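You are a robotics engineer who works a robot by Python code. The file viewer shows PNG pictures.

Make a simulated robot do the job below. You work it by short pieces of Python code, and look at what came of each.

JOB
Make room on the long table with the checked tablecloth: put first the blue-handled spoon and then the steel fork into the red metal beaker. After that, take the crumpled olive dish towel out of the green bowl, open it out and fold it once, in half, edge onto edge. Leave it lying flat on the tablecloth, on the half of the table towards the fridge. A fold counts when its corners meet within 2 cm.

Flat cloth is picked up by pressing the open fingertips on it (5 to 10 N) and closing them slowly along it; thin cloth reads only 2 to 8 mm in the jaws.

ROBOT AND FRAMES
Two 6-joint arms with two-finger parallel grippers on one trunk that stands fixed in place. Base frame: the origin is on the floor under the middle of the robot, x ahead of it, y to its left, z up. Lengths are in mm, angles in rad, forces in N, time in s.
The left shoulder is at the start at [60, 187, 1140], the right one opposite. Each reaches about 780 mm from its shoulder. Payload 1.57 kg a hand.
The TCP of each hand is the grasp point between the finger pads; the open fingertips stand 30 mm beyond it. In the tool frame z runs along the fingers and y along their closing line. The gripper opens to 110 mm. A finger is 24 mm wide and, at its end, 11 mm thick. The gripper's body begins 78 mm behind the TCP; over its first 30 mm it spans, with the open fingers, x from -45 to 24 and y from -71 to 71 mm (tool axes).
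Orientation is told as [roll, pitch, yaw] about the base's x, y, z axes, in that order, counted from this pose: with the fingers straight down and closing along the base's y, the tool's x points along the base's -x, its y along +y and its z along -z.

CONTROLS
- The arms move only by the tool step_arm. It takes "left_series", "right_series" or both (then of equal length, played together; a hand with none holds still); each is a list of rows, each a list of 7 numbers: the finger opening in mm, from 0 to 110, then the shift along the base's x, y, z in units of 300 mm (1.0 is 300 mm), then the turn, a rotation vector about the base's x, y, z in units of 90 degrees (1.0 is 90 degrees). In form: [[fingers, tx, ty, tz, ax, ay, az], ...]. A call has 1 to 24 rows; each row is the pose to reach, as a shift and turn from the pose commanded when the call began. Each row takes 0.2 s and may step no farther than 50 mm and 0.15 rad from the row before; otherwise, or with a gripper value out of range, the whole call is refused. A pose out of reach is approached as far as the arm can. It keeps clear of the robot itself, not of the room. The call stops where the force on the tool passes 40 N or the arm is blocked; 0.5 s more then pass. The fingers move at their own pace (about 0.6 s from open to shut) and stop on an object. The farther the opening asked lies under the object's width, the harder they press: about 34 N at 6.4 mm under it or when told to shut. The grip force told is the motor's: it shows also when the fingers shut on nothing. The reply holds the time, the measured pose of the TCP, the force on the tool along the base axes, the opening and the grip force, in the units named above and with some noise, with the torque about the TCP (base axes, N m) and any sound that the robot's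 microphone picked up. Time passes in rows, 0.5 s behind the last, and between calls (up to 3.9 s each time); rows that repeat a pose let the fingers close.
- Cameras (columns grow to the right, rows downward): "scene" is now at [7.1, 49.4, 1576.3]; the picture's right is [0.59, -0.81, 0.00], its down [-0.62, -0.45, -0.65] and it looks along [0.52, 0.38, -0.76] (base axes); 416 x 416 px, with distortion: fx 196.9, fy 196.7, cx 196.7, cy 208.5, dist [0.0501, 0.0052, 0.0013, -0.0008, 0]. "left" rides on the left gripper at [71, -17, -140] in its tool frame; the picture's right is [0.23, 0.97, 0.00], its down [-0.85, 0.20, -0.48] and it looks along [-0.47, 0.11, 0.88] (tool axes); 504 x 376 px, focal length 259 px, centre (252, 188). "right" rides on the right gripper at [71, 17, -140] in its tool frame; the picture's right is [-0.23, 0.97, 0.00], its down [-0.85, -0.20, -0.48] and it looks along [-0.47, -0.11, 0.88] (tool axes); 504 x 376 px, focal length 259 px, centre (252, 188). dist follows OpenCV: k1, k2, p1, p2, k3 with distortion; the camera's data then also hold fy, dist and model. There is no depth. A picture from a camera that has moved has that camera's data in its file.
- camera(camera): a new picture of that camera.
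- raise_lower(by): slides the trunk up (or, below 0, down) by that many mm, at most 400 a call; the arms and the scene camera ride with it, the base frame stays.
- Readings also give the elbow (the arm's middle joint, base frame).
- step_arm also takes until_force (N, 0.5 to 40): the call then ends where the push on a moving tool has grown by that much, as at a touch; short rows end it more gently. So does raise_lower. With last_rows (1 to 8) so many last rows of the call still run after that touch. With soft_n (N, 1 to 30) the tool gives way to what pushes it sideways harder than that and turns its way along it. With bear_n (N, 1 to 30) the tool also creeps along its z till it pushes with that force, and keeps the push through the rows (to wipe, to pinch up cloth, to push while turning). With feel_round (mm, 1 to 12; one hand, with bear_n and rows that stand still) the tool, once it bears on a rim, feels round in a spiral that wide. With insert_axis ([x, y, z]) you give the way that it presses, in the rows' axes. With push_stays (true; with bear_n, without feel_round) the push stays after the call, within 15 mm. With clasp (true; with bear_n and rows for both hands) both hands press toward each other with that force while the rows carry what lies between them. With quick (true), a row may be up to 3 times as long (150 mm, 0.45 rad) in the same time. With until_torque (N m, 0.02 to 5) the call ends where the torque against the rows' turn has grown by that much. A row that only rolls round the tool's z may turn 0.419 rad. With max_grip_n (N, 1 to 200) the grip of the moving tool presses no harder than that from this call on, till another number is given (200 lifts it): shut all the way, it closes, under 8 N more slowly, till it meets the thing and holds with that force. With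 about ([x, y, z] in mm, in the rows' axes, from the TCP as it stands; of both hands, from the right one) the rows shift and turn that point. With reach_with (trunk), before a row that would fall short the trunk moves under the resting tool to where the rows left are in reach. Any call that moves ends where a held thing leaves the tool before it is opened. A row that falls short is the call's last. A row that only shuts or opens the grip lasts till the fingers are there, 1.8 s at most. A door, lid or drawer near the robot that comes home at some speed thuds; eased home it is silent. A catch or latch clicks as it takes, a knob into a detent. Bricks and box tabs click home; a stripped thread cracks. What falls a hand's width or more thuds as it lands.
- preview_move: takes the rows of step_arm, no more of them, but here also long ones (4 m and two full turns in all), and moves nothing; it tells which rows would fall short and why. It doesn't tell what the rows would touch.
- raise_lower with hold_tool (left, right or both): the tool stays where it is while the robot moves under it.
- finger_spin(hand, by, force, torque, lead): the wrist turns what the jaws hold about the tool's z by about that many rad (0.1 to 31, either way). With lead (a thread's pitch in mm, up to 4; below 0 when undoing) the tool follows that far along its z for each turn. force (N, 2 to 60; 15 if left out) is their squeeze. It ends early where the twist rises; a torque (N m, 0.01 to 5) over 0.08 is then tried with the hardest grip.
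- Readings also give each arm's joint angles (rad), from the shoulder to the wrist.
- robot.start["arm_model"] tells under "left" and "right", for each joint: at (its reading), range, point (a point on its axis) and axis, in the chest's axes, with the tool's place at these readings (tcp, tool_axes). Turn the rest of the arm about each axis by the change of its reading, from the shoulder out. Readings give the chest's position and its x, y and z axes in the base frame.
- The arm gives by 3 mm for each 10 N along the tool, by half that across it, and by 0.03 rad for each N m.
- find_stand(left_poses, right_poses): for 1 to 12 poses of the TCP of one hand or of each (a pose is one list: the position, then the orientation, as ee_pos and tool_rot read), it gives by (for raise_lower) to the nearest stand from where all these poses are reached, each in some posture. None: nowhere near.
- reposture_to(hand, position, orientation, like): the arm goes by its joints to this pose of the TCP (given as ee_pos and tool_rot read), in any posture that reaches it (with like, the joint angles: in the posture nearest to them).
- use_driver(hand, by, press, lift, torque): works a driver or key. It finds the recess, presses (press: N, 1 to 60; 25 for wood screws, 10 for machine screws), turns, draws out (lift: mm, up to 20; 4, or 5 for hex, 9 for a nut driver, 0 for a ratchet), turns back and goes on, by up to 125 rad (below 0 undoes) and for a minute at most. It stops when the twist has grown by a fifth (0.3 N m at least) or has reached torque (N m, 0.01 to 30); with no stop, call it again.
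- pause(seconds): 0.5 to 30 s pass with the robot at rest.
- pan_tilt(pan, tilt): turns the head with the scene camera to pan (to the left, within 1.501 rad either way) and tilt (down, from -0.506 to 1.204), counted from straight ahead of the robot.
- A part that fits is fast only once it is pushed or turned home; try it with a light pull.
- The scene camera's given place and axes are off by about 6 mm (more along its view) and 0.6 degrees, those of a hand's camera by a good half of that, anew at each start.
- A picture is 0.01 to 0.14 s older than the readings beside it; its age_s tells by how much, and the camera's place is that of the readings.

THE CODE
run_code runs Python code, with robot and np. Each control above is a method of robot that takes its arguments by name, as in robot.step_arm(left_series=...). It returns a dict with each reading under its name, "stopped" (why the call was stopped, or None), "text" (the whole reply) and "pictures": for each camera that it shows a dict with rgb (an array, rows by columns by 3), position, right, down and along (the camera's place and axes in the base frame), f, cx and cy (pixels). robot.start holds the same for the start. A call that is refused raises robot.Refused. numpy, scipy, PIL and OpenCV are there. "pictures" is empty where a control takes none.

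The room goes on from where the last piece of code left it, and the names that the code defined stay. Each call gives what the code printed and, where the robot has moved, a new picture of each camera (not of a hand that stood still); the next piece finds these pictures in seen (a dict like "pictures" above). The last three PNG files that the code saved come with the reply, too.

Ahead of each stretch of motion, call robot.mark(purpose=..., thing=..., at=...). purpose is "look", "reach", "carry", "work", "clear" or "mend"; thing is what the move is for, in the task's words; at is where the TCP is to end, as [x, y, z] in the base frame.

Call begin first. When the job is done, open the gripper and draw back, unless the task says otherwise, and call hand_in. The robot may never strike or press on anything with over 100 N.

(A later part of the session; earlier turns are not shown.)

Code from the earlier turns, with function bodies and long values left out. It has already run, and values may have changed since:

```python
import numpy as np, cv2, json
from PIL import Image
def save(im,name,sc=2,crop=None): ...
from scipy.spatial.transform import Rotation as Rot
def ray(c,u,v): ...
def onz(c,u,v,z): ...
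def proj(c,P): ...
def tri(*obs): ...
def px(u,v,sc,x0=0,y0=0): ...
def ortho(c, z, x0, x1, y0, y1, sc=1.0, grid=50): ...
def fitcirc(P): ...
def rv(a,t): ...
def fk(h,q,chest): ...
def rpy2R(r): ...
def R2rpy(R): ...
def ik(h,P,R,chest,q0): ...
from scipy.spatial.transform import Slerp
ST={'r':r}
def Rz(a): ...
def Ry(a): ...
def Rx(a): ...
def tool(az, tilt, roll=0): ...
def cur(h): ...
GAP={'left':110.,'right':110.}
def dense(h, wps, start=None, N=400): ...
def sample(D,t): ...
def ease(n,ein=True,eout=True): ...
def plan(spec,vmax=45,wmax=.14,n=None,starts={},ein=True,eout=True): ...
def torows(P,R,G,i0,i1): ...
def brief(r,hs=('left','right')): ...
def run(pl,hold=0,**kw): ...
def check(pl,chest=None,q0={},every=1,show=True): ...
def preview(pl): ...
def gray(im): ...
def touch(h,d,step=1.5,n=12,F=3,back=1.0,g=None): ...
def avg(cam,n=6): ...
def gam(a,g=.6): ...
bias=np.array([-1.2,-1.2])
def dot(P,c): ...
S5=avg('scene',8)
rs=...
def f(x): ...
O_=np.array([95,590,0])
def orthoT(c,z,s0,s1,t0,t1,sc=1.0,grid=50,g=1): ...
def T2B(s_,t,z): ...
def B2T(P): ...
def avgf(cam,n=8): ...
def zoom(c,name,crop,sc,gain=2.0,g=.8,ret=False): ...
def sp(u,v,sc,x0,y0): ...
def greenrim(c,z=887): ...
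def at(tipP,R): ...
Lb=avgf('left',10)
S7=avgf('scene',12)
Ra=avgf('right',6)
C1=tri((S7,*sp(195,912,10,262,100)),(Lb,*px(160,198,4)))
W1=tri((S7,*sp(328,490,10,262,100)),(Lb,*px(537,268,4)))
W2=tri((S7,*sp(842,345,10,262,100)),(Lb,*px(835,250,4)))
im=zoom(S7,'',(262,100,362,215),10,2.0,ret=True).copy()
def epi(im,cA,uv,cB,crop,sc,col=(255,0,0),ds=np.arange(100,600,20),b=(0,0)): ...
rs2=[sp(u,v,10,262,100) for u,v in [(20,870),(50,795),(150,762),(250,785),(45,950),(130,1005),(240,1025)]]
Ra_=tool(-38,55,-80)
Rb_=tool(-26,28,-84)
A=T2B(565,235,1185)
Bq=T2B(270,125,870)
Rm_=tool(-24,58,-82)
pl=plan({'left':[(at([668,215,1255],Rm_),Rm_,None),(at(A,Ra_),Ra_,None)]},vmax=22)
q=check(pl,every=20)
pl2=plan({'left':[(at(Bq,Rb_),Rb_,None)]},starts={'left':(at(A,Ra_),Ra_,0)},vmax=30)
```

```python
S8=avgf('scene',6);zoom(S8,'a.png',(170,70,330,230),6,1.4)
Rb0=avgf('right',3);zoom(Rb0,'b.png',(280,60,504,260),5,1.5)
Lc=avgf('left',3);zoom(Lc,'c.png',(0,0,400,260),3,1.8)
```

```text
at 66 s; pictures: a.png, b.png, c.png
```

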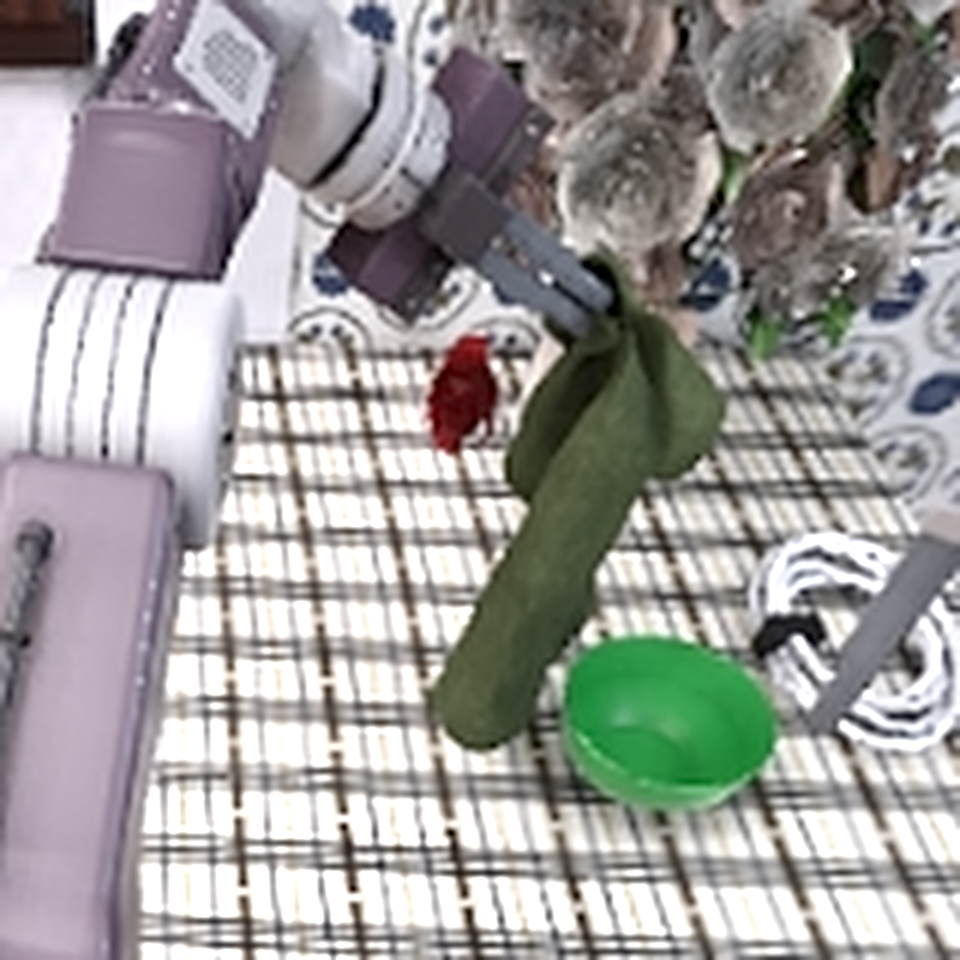

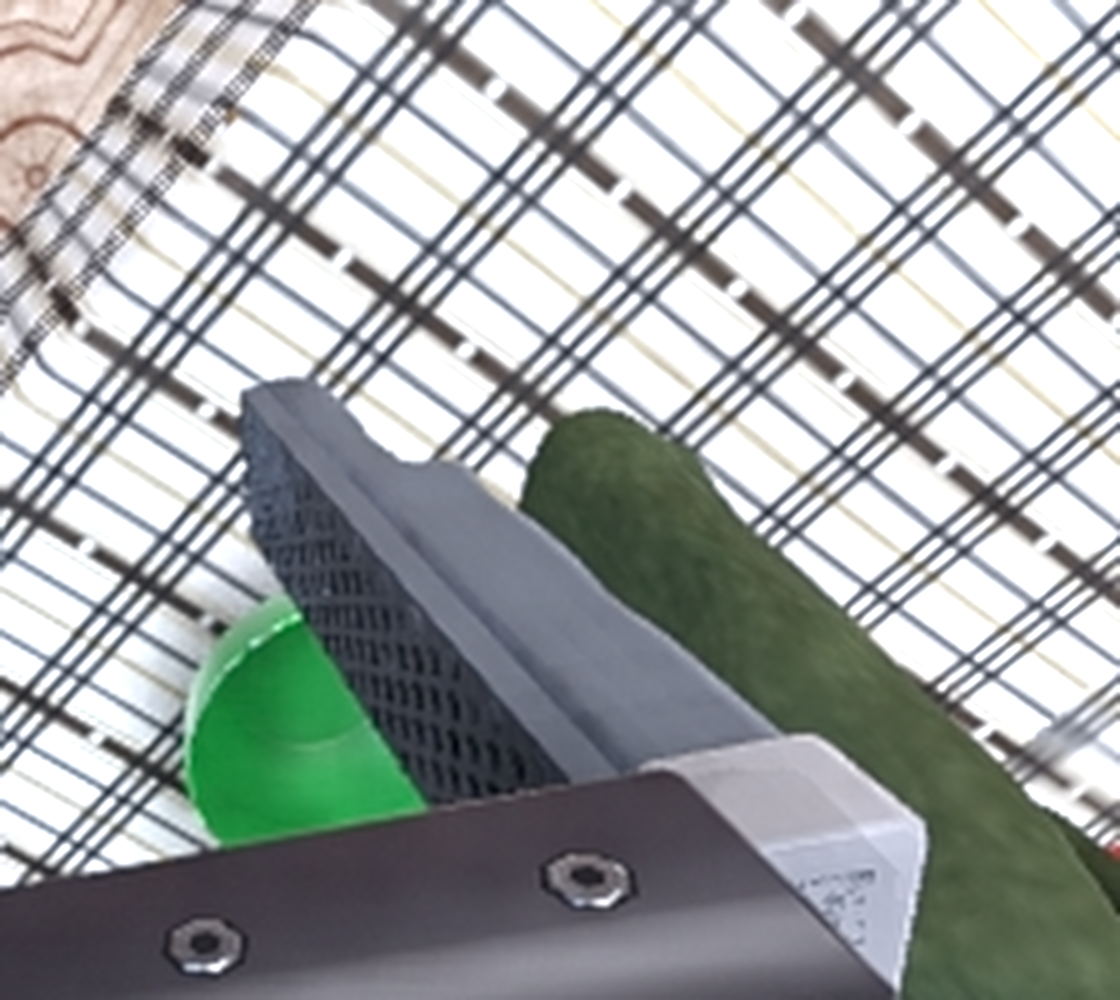

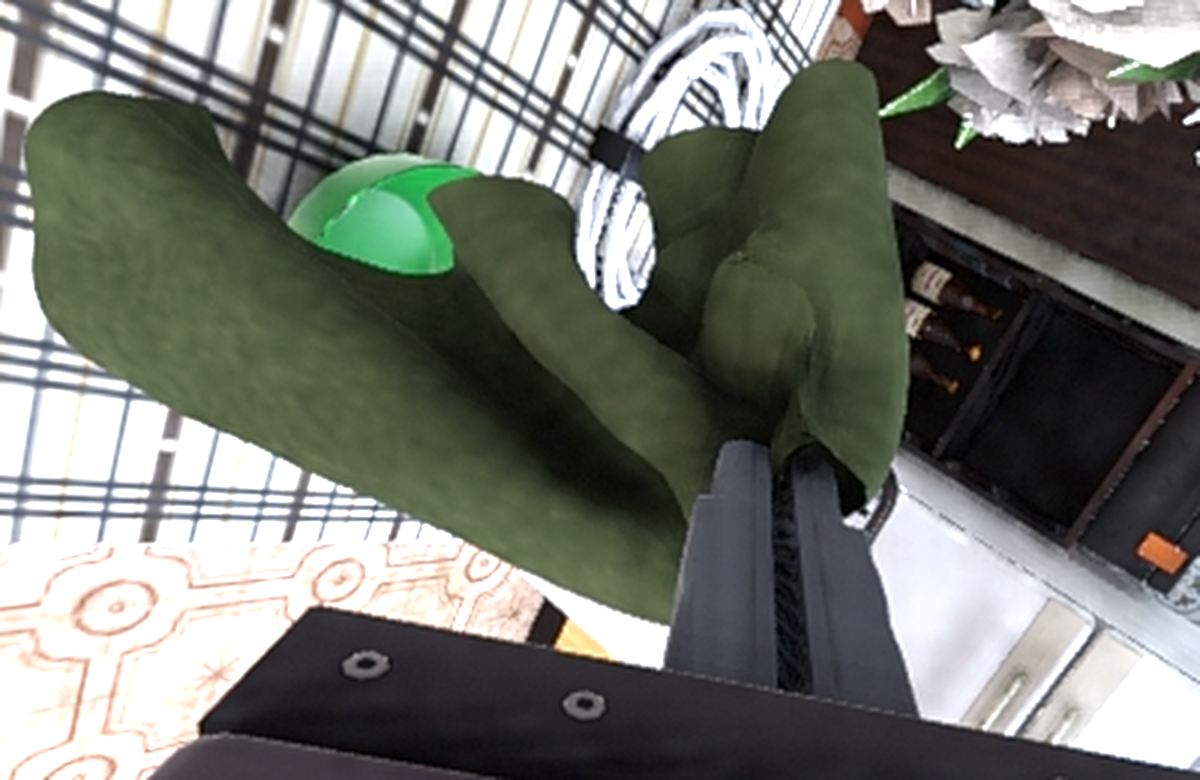

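```python
def olive(c):
    a=cv2.GaussianBlur(c.get('f32',c['rgb']).astype(np.float32),(0,0),.6);r_,g,b=a[...,0],a[...,1],a[...,2]
    return (g>b*1.22)&(g>r_*1.03)&(g<r_*1.6)&(g<130)&(g>8)
def occl(c):
    a=cv2.GaussianBlur(c.get('f32',c['rgb']).astype(np.float32),(0,0),.6);return a
# fixed mask of the own gripper in hand pictures
def selfmask(h,gap):
    m=np.zeros((376,504),np.uint8)
    if h=='right':
        cv2.fillPoly(m,[np.array([(0,376),(42,325),(75,273),(420,212),(445,207),(465,227),(460,263),(504,303),(504,376)])],1)
        if gap>100: cv2.fillPoly(m,[np.array([(328,137),(343,135),(358,151),(370,152),(420,212),(365,222),(329,160)]),np.array([(171,169),(185,198),(160,258),(82,273),(135,202)])],1)
    else:
        cv2.fillPoly(m,[np.array([(0,312),(66,243),(104,201),(425,262),(462,308),(504,356),(504,376),(0,376)])],1)
    return m>0
def hull(views,xr,yr,zs,res=3):
    X,Y=np.meshgrid(np.arange(xr[1],xr[0],-res),np.arange(yr[1],yr[0],-res),indexing='ij');out=[]
    for z in zs:
        P=np.stack([X,Y,np.full(X.shape,z)],-1).reshape(-1,3);cnt=np.zeros(len(P),int)
        for c,m,b in views:
            uv=np.round(proj(c,P)+b).astype(int);ins=(uv[:,0]>=0)&(uv[:,0]<m.shape[1])&(uv[:,1]>=0)&(uv[:,1]<m.shape[0])
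            ok=np.ones(len(P),bool);ok[ins]=m[uv[ins,1],uv[ins,0]];cnt+=ok
        out.append(cnt.reshape(X.shape))
    return out
views=[(S8,olive(S8),bias),(Rb0,olive(Rb0)|selfmask('right',110),np.zeros(2)),(Lc,olive(Lc)|selfmask('left',4),np.array([3,3]))]
zs=[830,845,860,875,890,910,940,980,1030,1080]
H=hull(views,(540,760),(200,400),zs,1)
tiles=[]
for z,h_ in zip(zs,H):
    t=np.zeros(h_.shape+(3,),np.uint8);t[h_==2]=60;t[h_==3]=255;cv2.putText(t,str(z),(3,15),0,.5,(255,0,0),1)
    for x in range(550,760,50):
        for y in range(250,400,50): cv2.circle(t,(400-y,760-x),1,(0,200,255),-1)
    t[:,-1]=128;tiles.append(t)
Image.fromarray(np.vstack([np.hstack(tiles[:5]),np.hstack(tiles[5:])])).save('a.png')
for z in (860,880,900,920): print(z,[onz(Lc,*(np.array(px(u,v,3))-3),z)[:2].round() for u,v in [(208,112),(90,93),(28,140),(40,300)]])
im=zoom(S8,'',(230,110,300,200),12,1.8,ret=True).copy();epi(im,Lc,np.array(px(208,112,3))-3,S8,(230,110),12,b=bias);Image.fromarray(im).save('b.png')
```

```text
860 [array([654., 278.]), array([620., 299.]), array([592., 293.]), array([556., 242.])]
880 [array([649., 287.]), array([617., 307.]), array([590., 301.]), array([556., 253.])]
900 [array([644., 296.]), array([613., 315.]), array([588., 309.]), array([556., 264.])]
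920 [array([639., 305.]), array([610., 323.]), array([587., 318.]), array([556., 275.])]
at 66 s; pictures: a.png, b.png
```

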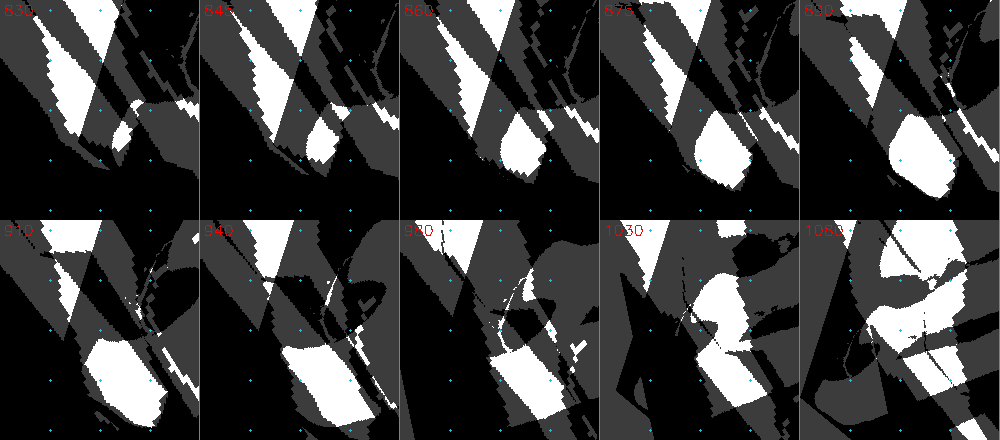

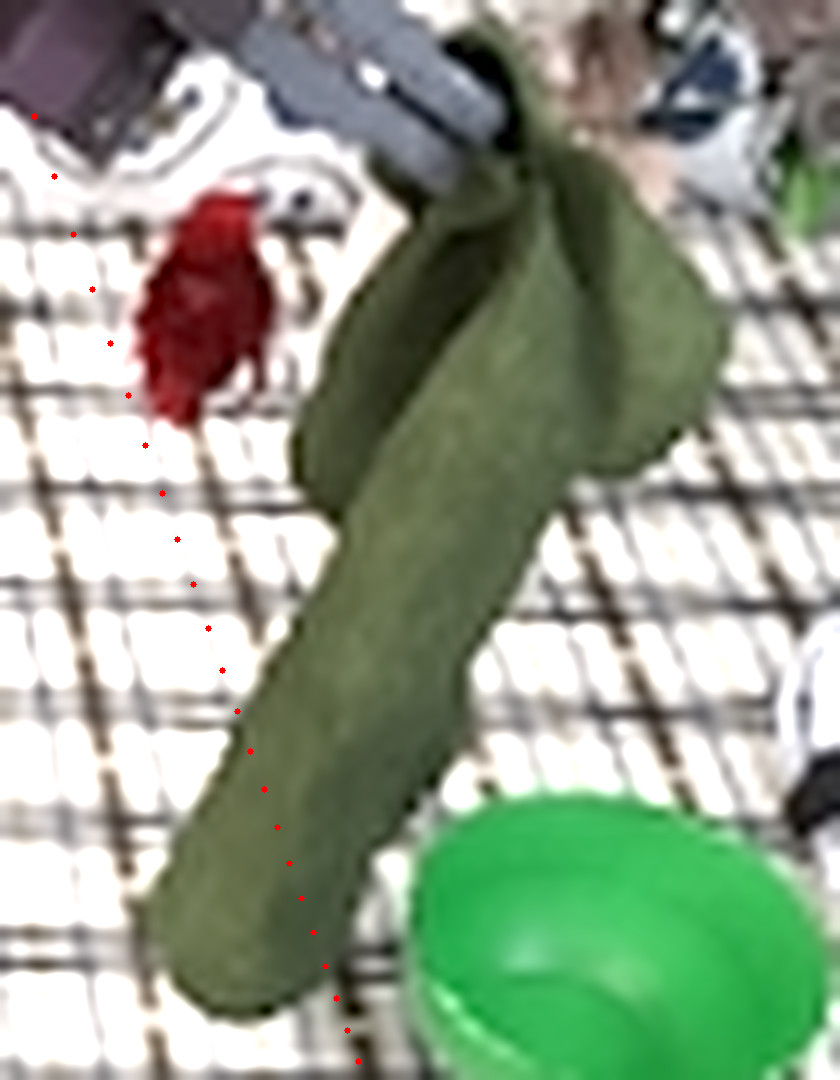

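```python
Ra_=tool(54,45,-80);Rb_=tool(48,28,-82)
A=T2B(175,160,1195);Bq=T2B(520,165,868)
p,R,_=cur('left');Rm_=Slerp([0,1],Rot.from_matrix([R,Ra_]))(.5).as_matrix()
pl=plan({'left':[(at(T2B(375,225,1215),Rm_),Rm_,None),(at(A,Ra_),Ra_,None)]},vmax=30,wmax=.11)
q=check(pl,every=2)
pl2=plan({'left':[(at(Bq,Rb_),Rb_,None)]},starts={'left':(at(A,Ra_),Ra_,0)},vmax=30);check(pl2,q0=q,every=3)
```

```text
left 0 [ 620.  324. 1202.] [ 0.57  0.8   0.8   0.94  1.28 -2.79] err 0.0 elb [ 251.  311. 1315.] wr [ 464.  447. 1341.]
left 2 [ 604.  343. 1210.] [ 0.61  0.68  1.    0.94  1.18 -2.79] err 0.0 elb [ 228.  303. 1343.] wr [ 436.  448. 1351.]
left 4 [ 570.  376. 1222.] [ 0.67  0.49  1.25  0.92  1.03 -2.73] err 0.0 elb [ 188.  288. 1377.] wr [ 388.  445. 1367.]
left 6 [ 534.  408. 1230.] [ 0.72  0.34  1.43  0.88  0.9  -2.62] err 0.0 elb [ 155.  271. 1399.] wr [ 345.  438. 1380.]
left 8 [ 496.  438. 1234.] [ 0.77  0.22  1.58  0.8   0.78 -2.48] err 0.0 elb [ 127.  253. 1412.] wr [ 309.  428. 1389.]
left 10 [ 455.  467. 1234.] [ 0.81  0.12  1.69  0.68  0.67 -2.28] err 0.0 elb [ 105.  235. 1420.] wr [ 279.  418. 1394.]
left 12 [ 412.  493. 1231.] [ 0.85  0.04  1.78  0.5   0.59 -2.03] err 0.0 elb [  88.  220. 1425.] wr [ 254.  410. 1396.]
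left 14 [ 367.  518. 1226.] [ 0.89 -0.02  1.86  0.27  0.53 -1.73] err 0.0 elb [  76.  208. 1427.] wr [ 234.  404. 1394.]
left 16 [ 326.  538. 1218.] [ 0.93 -0.05  1.91  0.05  0.5  -1.45] err 0.0 elb [  70.  201. 1427.] wr [ 219.  403. 1389.]
left 17 [ 318.  542. 1216.] [ 0.94 -0.06  1.92 -0.    0.5  -1.39] err 0.0 elb [  69.  201. 1428.] wr [ 217.  403. 1388.]
left 0 [ 318.  542. 1216.] [ 0.94 -0.06  1.92 -0.    0.5  -1.39] err 0.0 elb [  69.  201. 1428.] wr [ 217.  403. 1388.]
left 3 [ 347.  510. 1175.] [ 0.79 -0.03  2.03 -0.24  0.41 -1.08] err 0.0 elb [  77.  205. 1427.] wr [ 248.  377. 1353.]
left 6 [ 389.  462. 1115.] [ 0.58  0.08  2.11 -0.66  0.35 -0.52] err 0.0 elb [ 107.  218. 1422.] wr [ 294.  340. 1302.]
left 9 [ 432.  415. 1055.] [ 0.39  0.26  2.11 -1.    0.35 -0.03] err 0.0 elb [ 157.  227. 1408.] wr [ 342.  302. 1251.]
left 12 [475. 368. 995.] [ 0.23  0.48  2.02 -1.14  0.37  0.24] err 0.0 elb [ 216.  224. 1379.] wr [ 389.  265. 1198.]
left 15 [518. 320. 935.] [ 0.11  0.71  1.84 -1.09  0.39  0.3 ] err 0.0 elb [ 270.  210. 1335.] wr [ 437.  228. 1146.]
left 18 [547. 288. 894.] [ 0.04  0.88  1.66 -0.97  0.42  0.23] err 0.0 elb [ 300.  196. 1297.] wr [ 470.  203. 1109.]
at 66 s; pictures: none, as the robot has not moved
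```

```python
robot.mark(purpose='carry',thing='olive dish towel',at=list(at(A,Ra_)))
r=run(pl)
```

```text
t 69.6 stopped: None
  left [316.2, 541.3, 1218.1] [0.78, -0.114, -0.508] F [-0.4, -0.2, -0.2] gap 3.8 grip 33.8 q [0.942, -0.073, 0.0, 1.922, -0.007, 0.506, -1.398]
   left joints allow a turn about the tool's z of: [1.571, -4.363] | chest position: [1.4, -0.1, 1138.9]
at 70 s; pictures: scene, left
```

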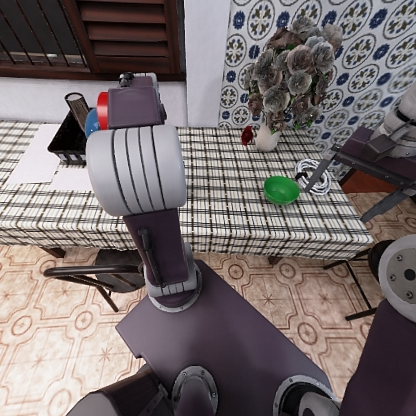

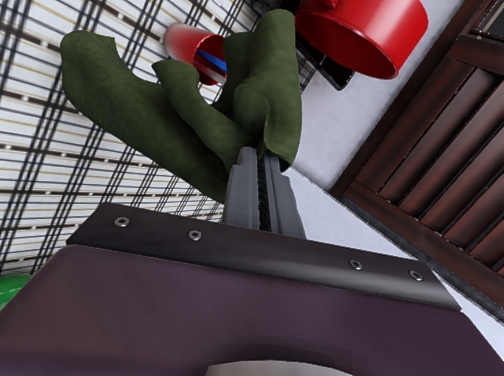

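```python
S8=avgf('scene',6);zoom(S8,'a.png',(100,70,260,250),5,1.4)
Rb0=avgf('right',3);zoom(Rb0,'b.png',(280,0,504,200),4,1.5)
Lc=avgf('left',3);zoom(Lc,'c.png',(0,0,400,260),3,1.8)
```

```text
at 72 s; pictures: a.png, b.png, c.png
```

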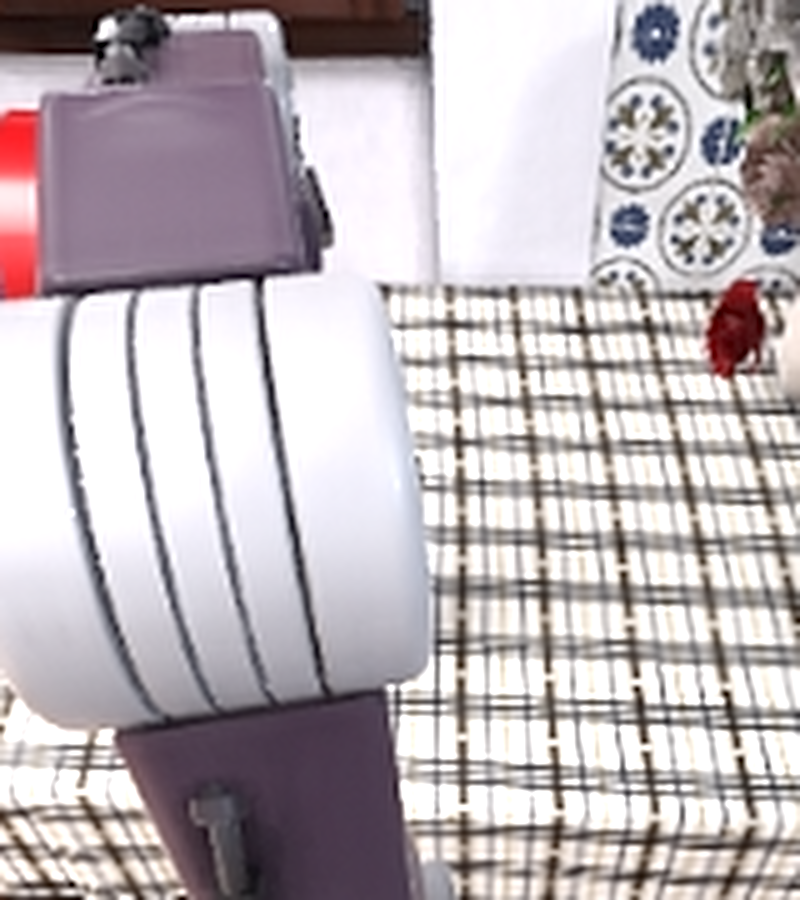

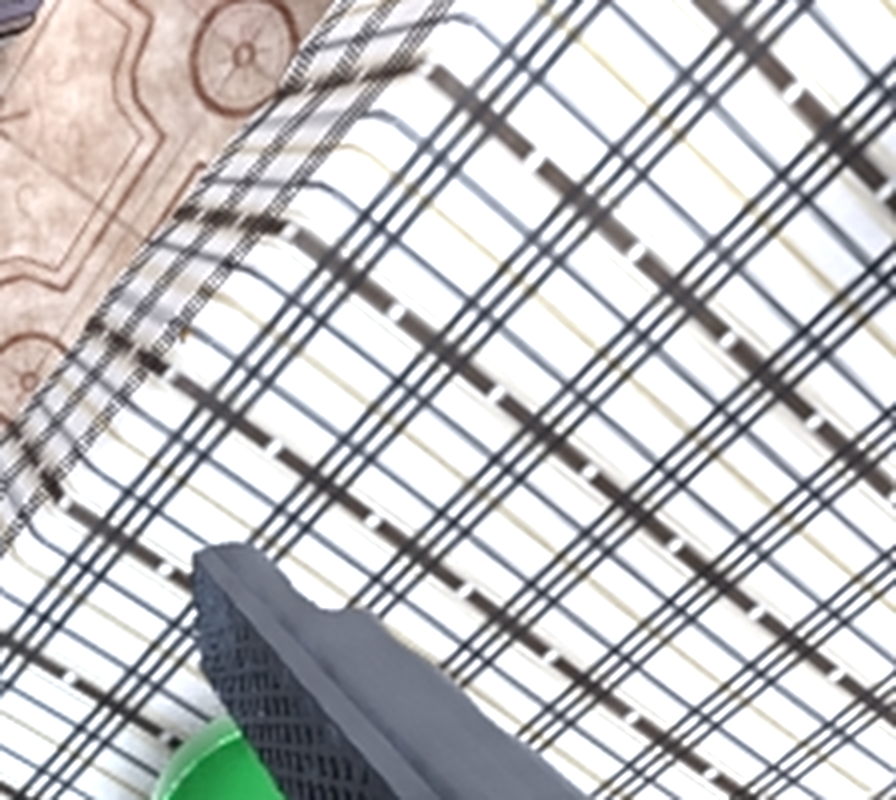

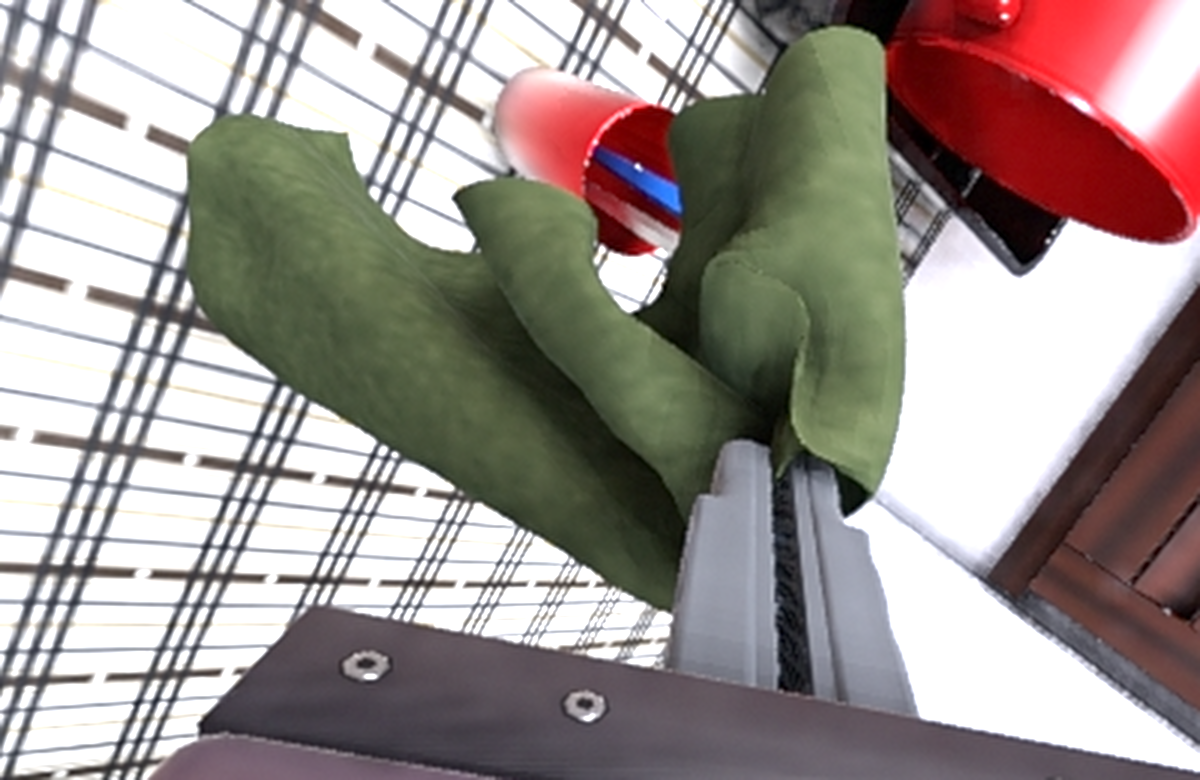

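```python
Bq=T2B(520,165,880)
p,R,_=cur('left');Rm_=Slerp([0,1],Rot.from_matrix([R,Rb_]))
pl=plan({'left':[(at(T2B(215,160,1158),Rm_(.1).as_matrix()),Rm_(.1).as_matrix(),None),(at(T2B(385,162,1035),Rm_(.55).as_matrix()),Rm_(.55).as_matrix(),None),(at(Bq,Rb_),Rb_,None)]},vmax=26)
check(pl,every=30)
robot.mark(purpose='work',thing='olive dish towel',at=list(at(Bq,Rb_)))
r=run(pl)
S8=avgf('scene',6);zoom(S8,'a.png',(130,120,310,260),6,1.4)
Rb0=avgf('right',3);zoom(Rb0,'b.png',(280,0,504,200),4,1.5)
Lc=avgf('left',3);zoom(Lc,'c.png',(0,0,400,260),3,1.8)
```

```text
left 0 [ 316.  541. 1218.] [ 0.95 -0.06  1.91 -0.    0.51 -1.4 ] err 0.0 elb [  69.  198. 1427.] wr [ 216.  402. 1390.]
left 21 [547. 288. 906.] [ 0.04  0.84  1.67 -0.92  0.43  0.18] err 0.0 elb [ 296.  196. 1305.] wr [ 470.  203. 1121.]
t 76.8 stopped: None
  left [546.4, 286.5, 906.7] [0.485, -0.071, -0.605] F [-0.2, 0.7, 0.2] gap 3.8 grip 33.8 q [0.035, 0.836, 0.0, 1.681, -0.937, 0.431, 0.204]
   left joints allow a turn about the tool's z of: [3.142, -2.793] | chest position: [0.9, 0.9, 1138.8]
at 77 s; pictures: scene, left, a.png, b.png, c.png
```

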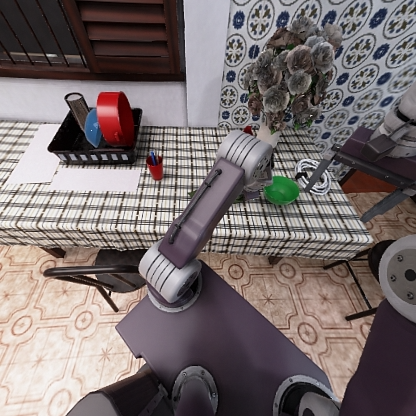

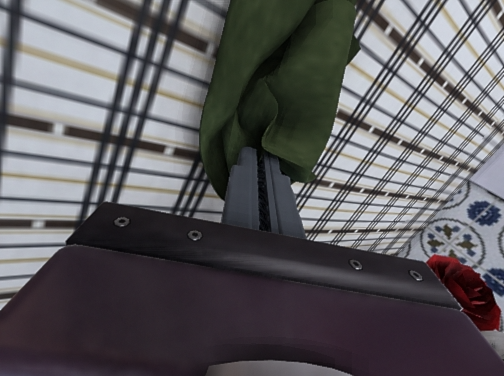

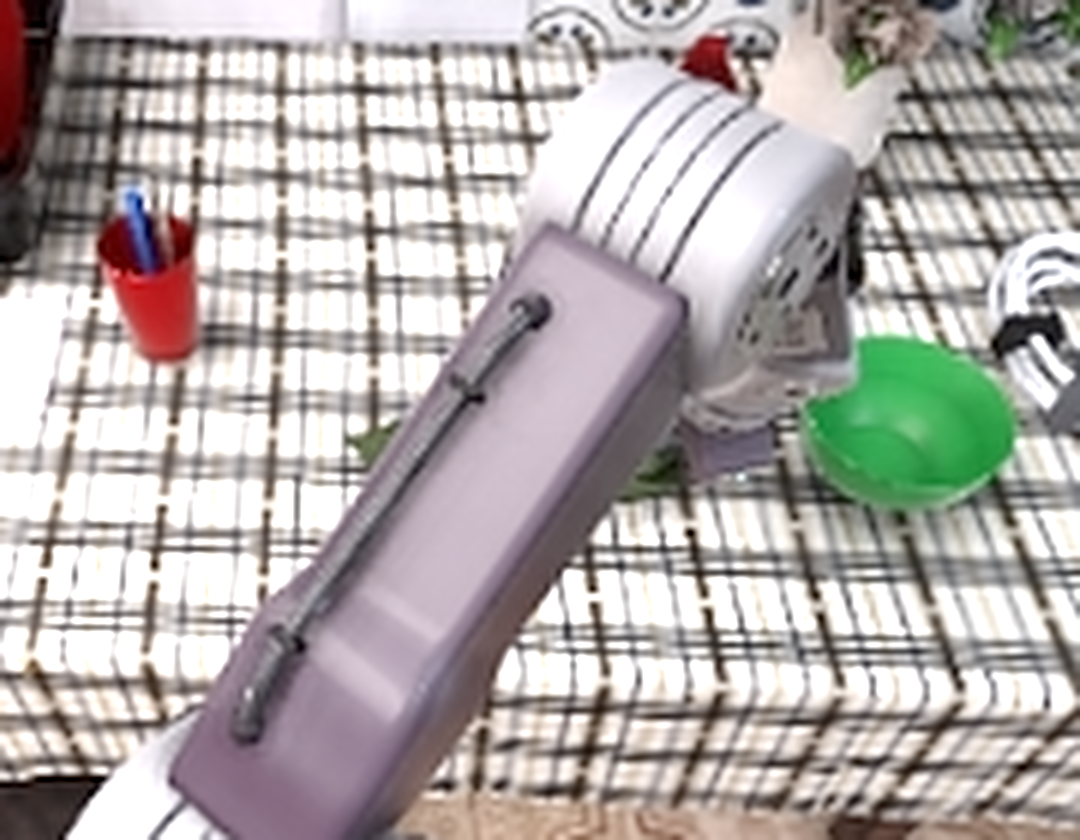

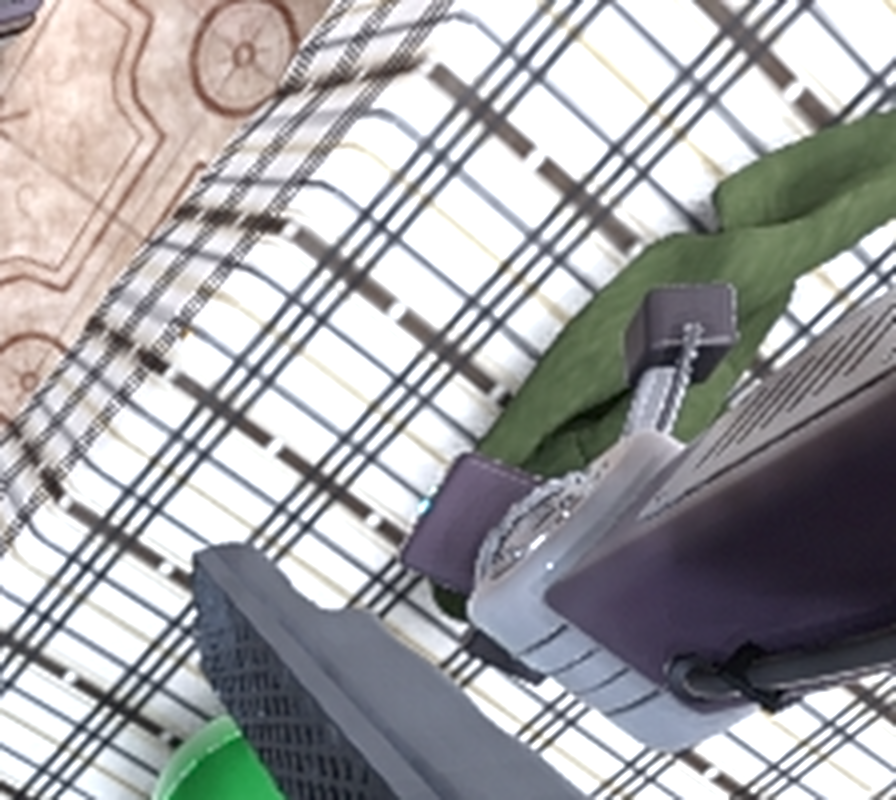

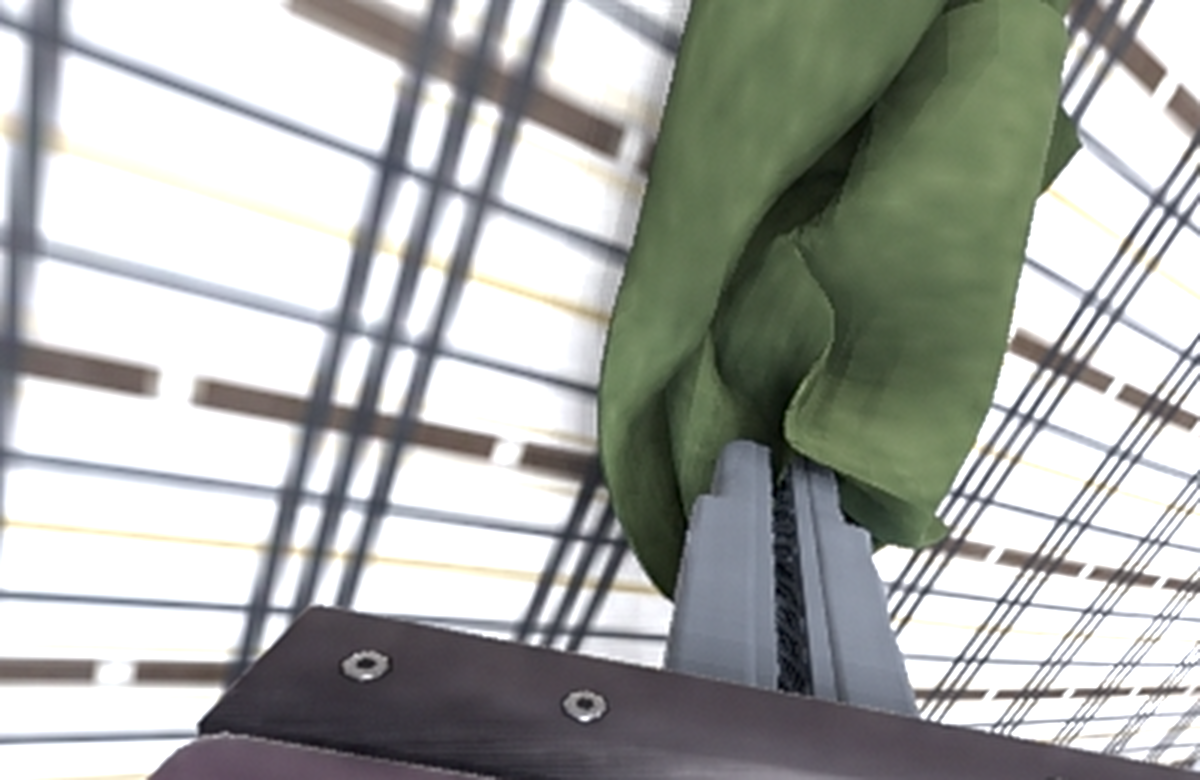

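```python
p,R,_=cur('left')
robot.mark(purpose='clear',thing='olive dish towel',at=list(p))
rows=[[0,0,0,-12/300,0,0,0],[10,0,0,-16/300,0,0,0],[24,0,0,-16/300,0,0,0],[36,0,0,-14/300,0,0,0]]
r=robot.step_arm(left_series=rows);ST['r']=r;GAP['left']=36;brief(r,['left'])
p,R,_=cur('left')
Rv=tool(110,14,-160)
pl=plan({'left':[(p-45*R[:,2]+[0,0,25],R,40),(T2B(320,160,1050),Rv,40)]})
check(pl,every=4);print((pl['left'][0][-1]+Rv@[71,-17,-140]).round(),B2T(O_+Rv@[-.47,.11,.88]))
robot.mark(purpose='reach',thing='corner of the olive dish towel',at=list(T2B(250,190,860)))
r=run(pl)
```

```text
t 78.1 stopped: None
  left [548.0, 287.3, 891.4] [0.486, -0.068, -0.606] F [-0.7, 0.4, 0.0] gap 35.7 grip 0.1 q [0.035, 0.878, 0.0, 1.667, -0.981, 0.419, 0.253]
   left joints allow a turn about the tool's z of: [3.142, -2.793] | chest position: [1.0, 0.9, 1138.8]
left 0 [548. 287. 891.] [ 0.04  0.89  1.66 -0.98  0.42  0.25] err 0.0 elb [ 302.  196. 1294.] wr [ 471.  202. 1106.]
left 4 [524. 275. 975.] [ 0.02  0.64  1.71 -0.62  0.59 -0.17] err 0.0 elb [ 257.  191. 1348.] wr [ 460.  195. 1196.]
left 8 [ 466.  360. 1039.] [ 0.27  0.54  1.54 -0.29  0.97 -0.91] err 0.0 elb [ 229.  234. 1367.] wr [ 456.  298. 1274.]
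left 11 [ 423.  448. 1050.] [ 0.49  0.61  1.36 -0.27  1.14 -1.26] err 0.0 elb [ 229.  277. 1354.] wr [ 444.  393. 1286.]
[ 377.  458. 1201.] [ 0.25896362  0.18650008 -0.95160474]
t 80.8 stopped: None
  left [422.1, 448.6, 1050.6] [0.078, 0.229, -0.868] F [0.4, -0.3, 1.5] gap 39.8 grip 0.1 q [0.494, 0.6, 0.0, 1.379, -0.264, 1.141, -1.262]
   left joints allow a turn about the tool's z of: [1.745, -4.189] | chest position: [1.7, 2.1, 1139.6]
at 81 s; pictures: scene, left
```

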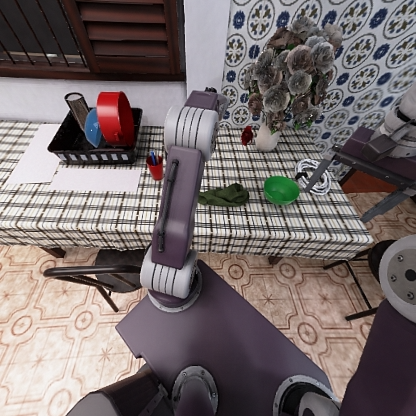

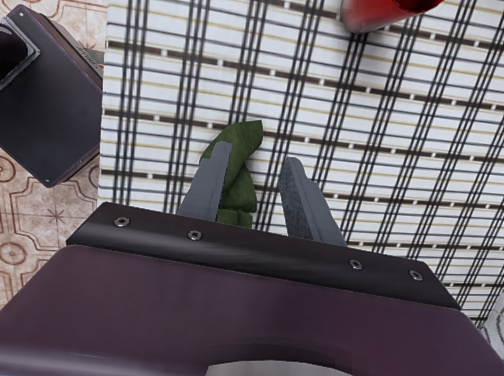

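```python
S8=avgf('scene',6);zoom(S8,'a.png',(150,140,290,240),7,1.6)
Rb0=avgf('right',6);zoom(Rb0,'b.png',(350,10,504,190),6,1.8)
Lc=avgf('left',6);zoom(Lc,'c.png',(100,0,400,260),4,1.8)
```

```text
at 81 s; pictures: a.png, b.png, c.png
```

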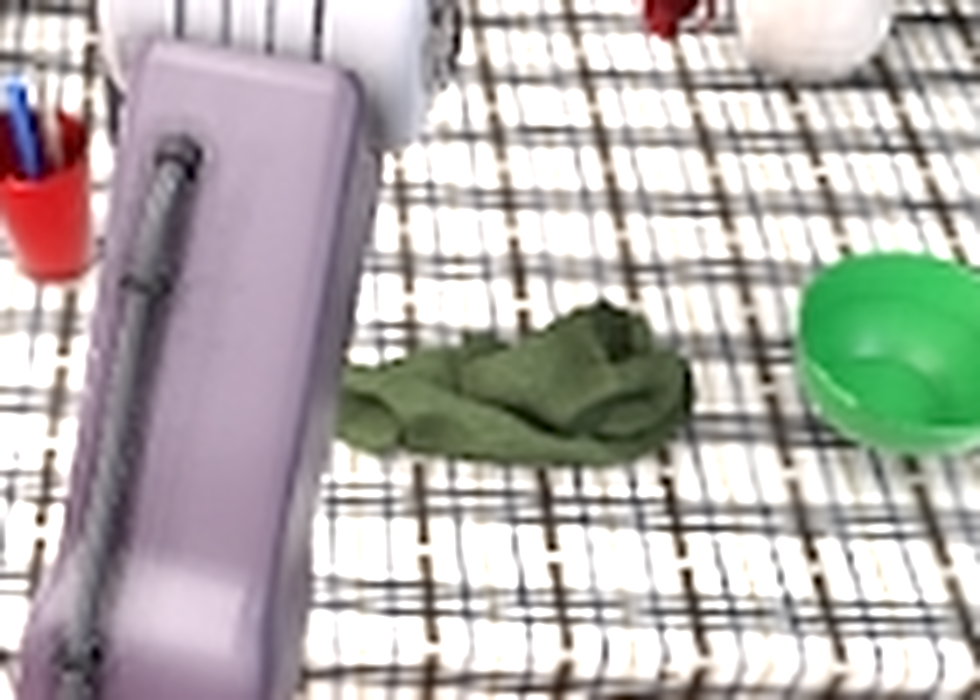

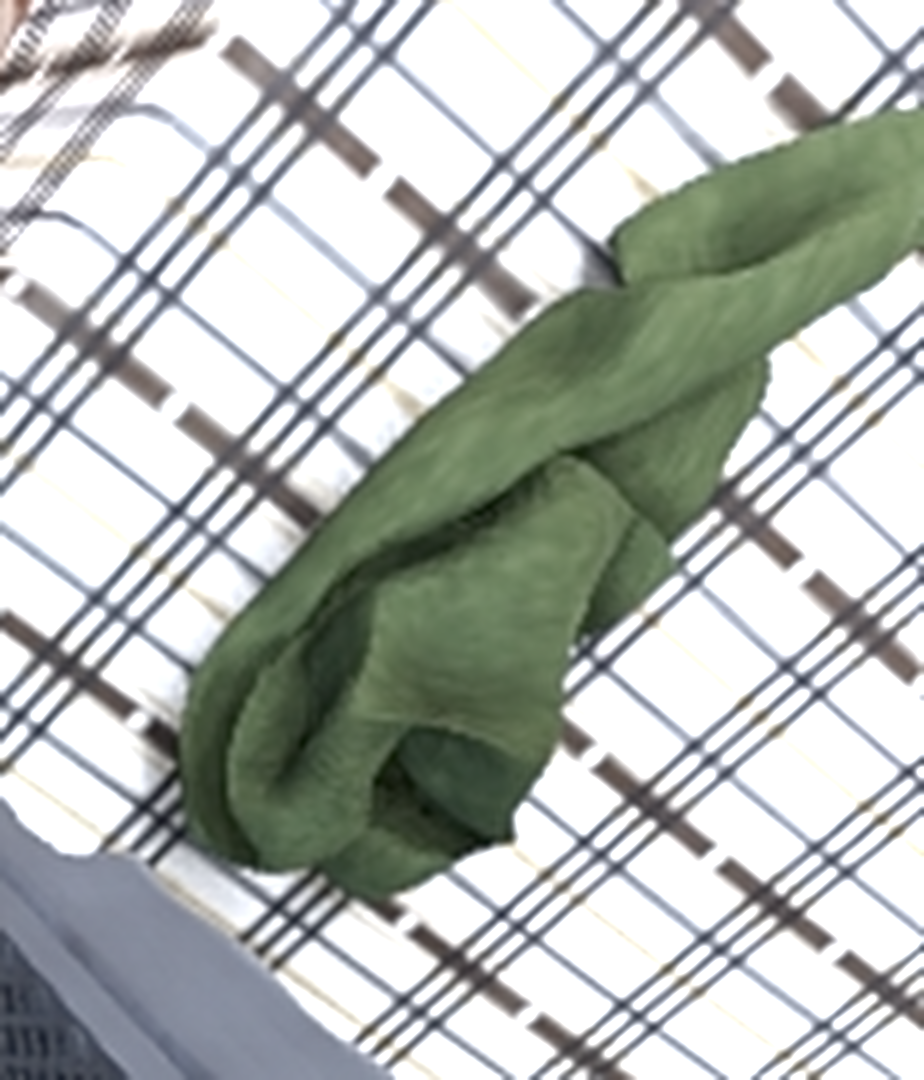

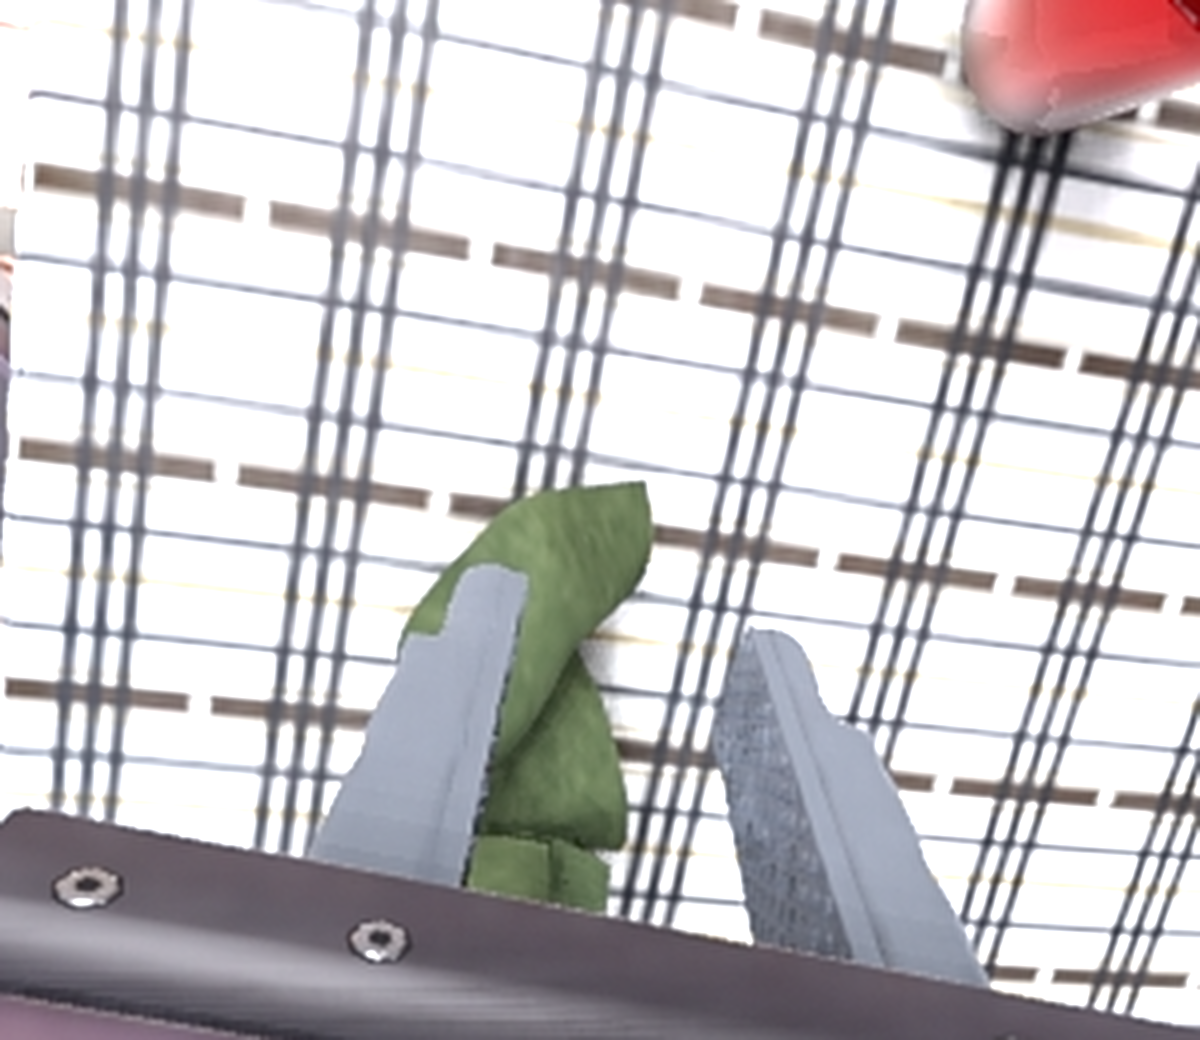

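```python
def fixL(c):
    c=dict(c);c['cx']=c['cx']+3;c['cy']=c['cy']+1.5;return c
def fixS(c):
    c=dict(c);c['cx']=c['cx']-1.2;c['cy']=c['cy']-1.2;return c
a=orthoT(Lc,828,180,600,60,320,2.5,50,.6);b=orthoT(Rb0,840,180,600,60,320,2.5,50,.6)
Image.fromarray(np.vstack([a,b])).save('a.png')
for z in (826,836,846): print(z,B2T(onz(Lc,*px(645,482,4,100,0),z)).round())
print(tri((Lc,*px(645,482,4,100,0)),(fixS(robot.start['pictures']['scene']) if 0 else Lc,*px(645,482,4,100,0))) if 0 else '')
zoom(Lc,'b.png',(190,105,290,225),9,2.2)
```

```text
826 [284. 193. 826.]
836 [284. 192. 836.]
846 [284. 190. 846.]
at 81 s; pictures: a.png, b.png
```

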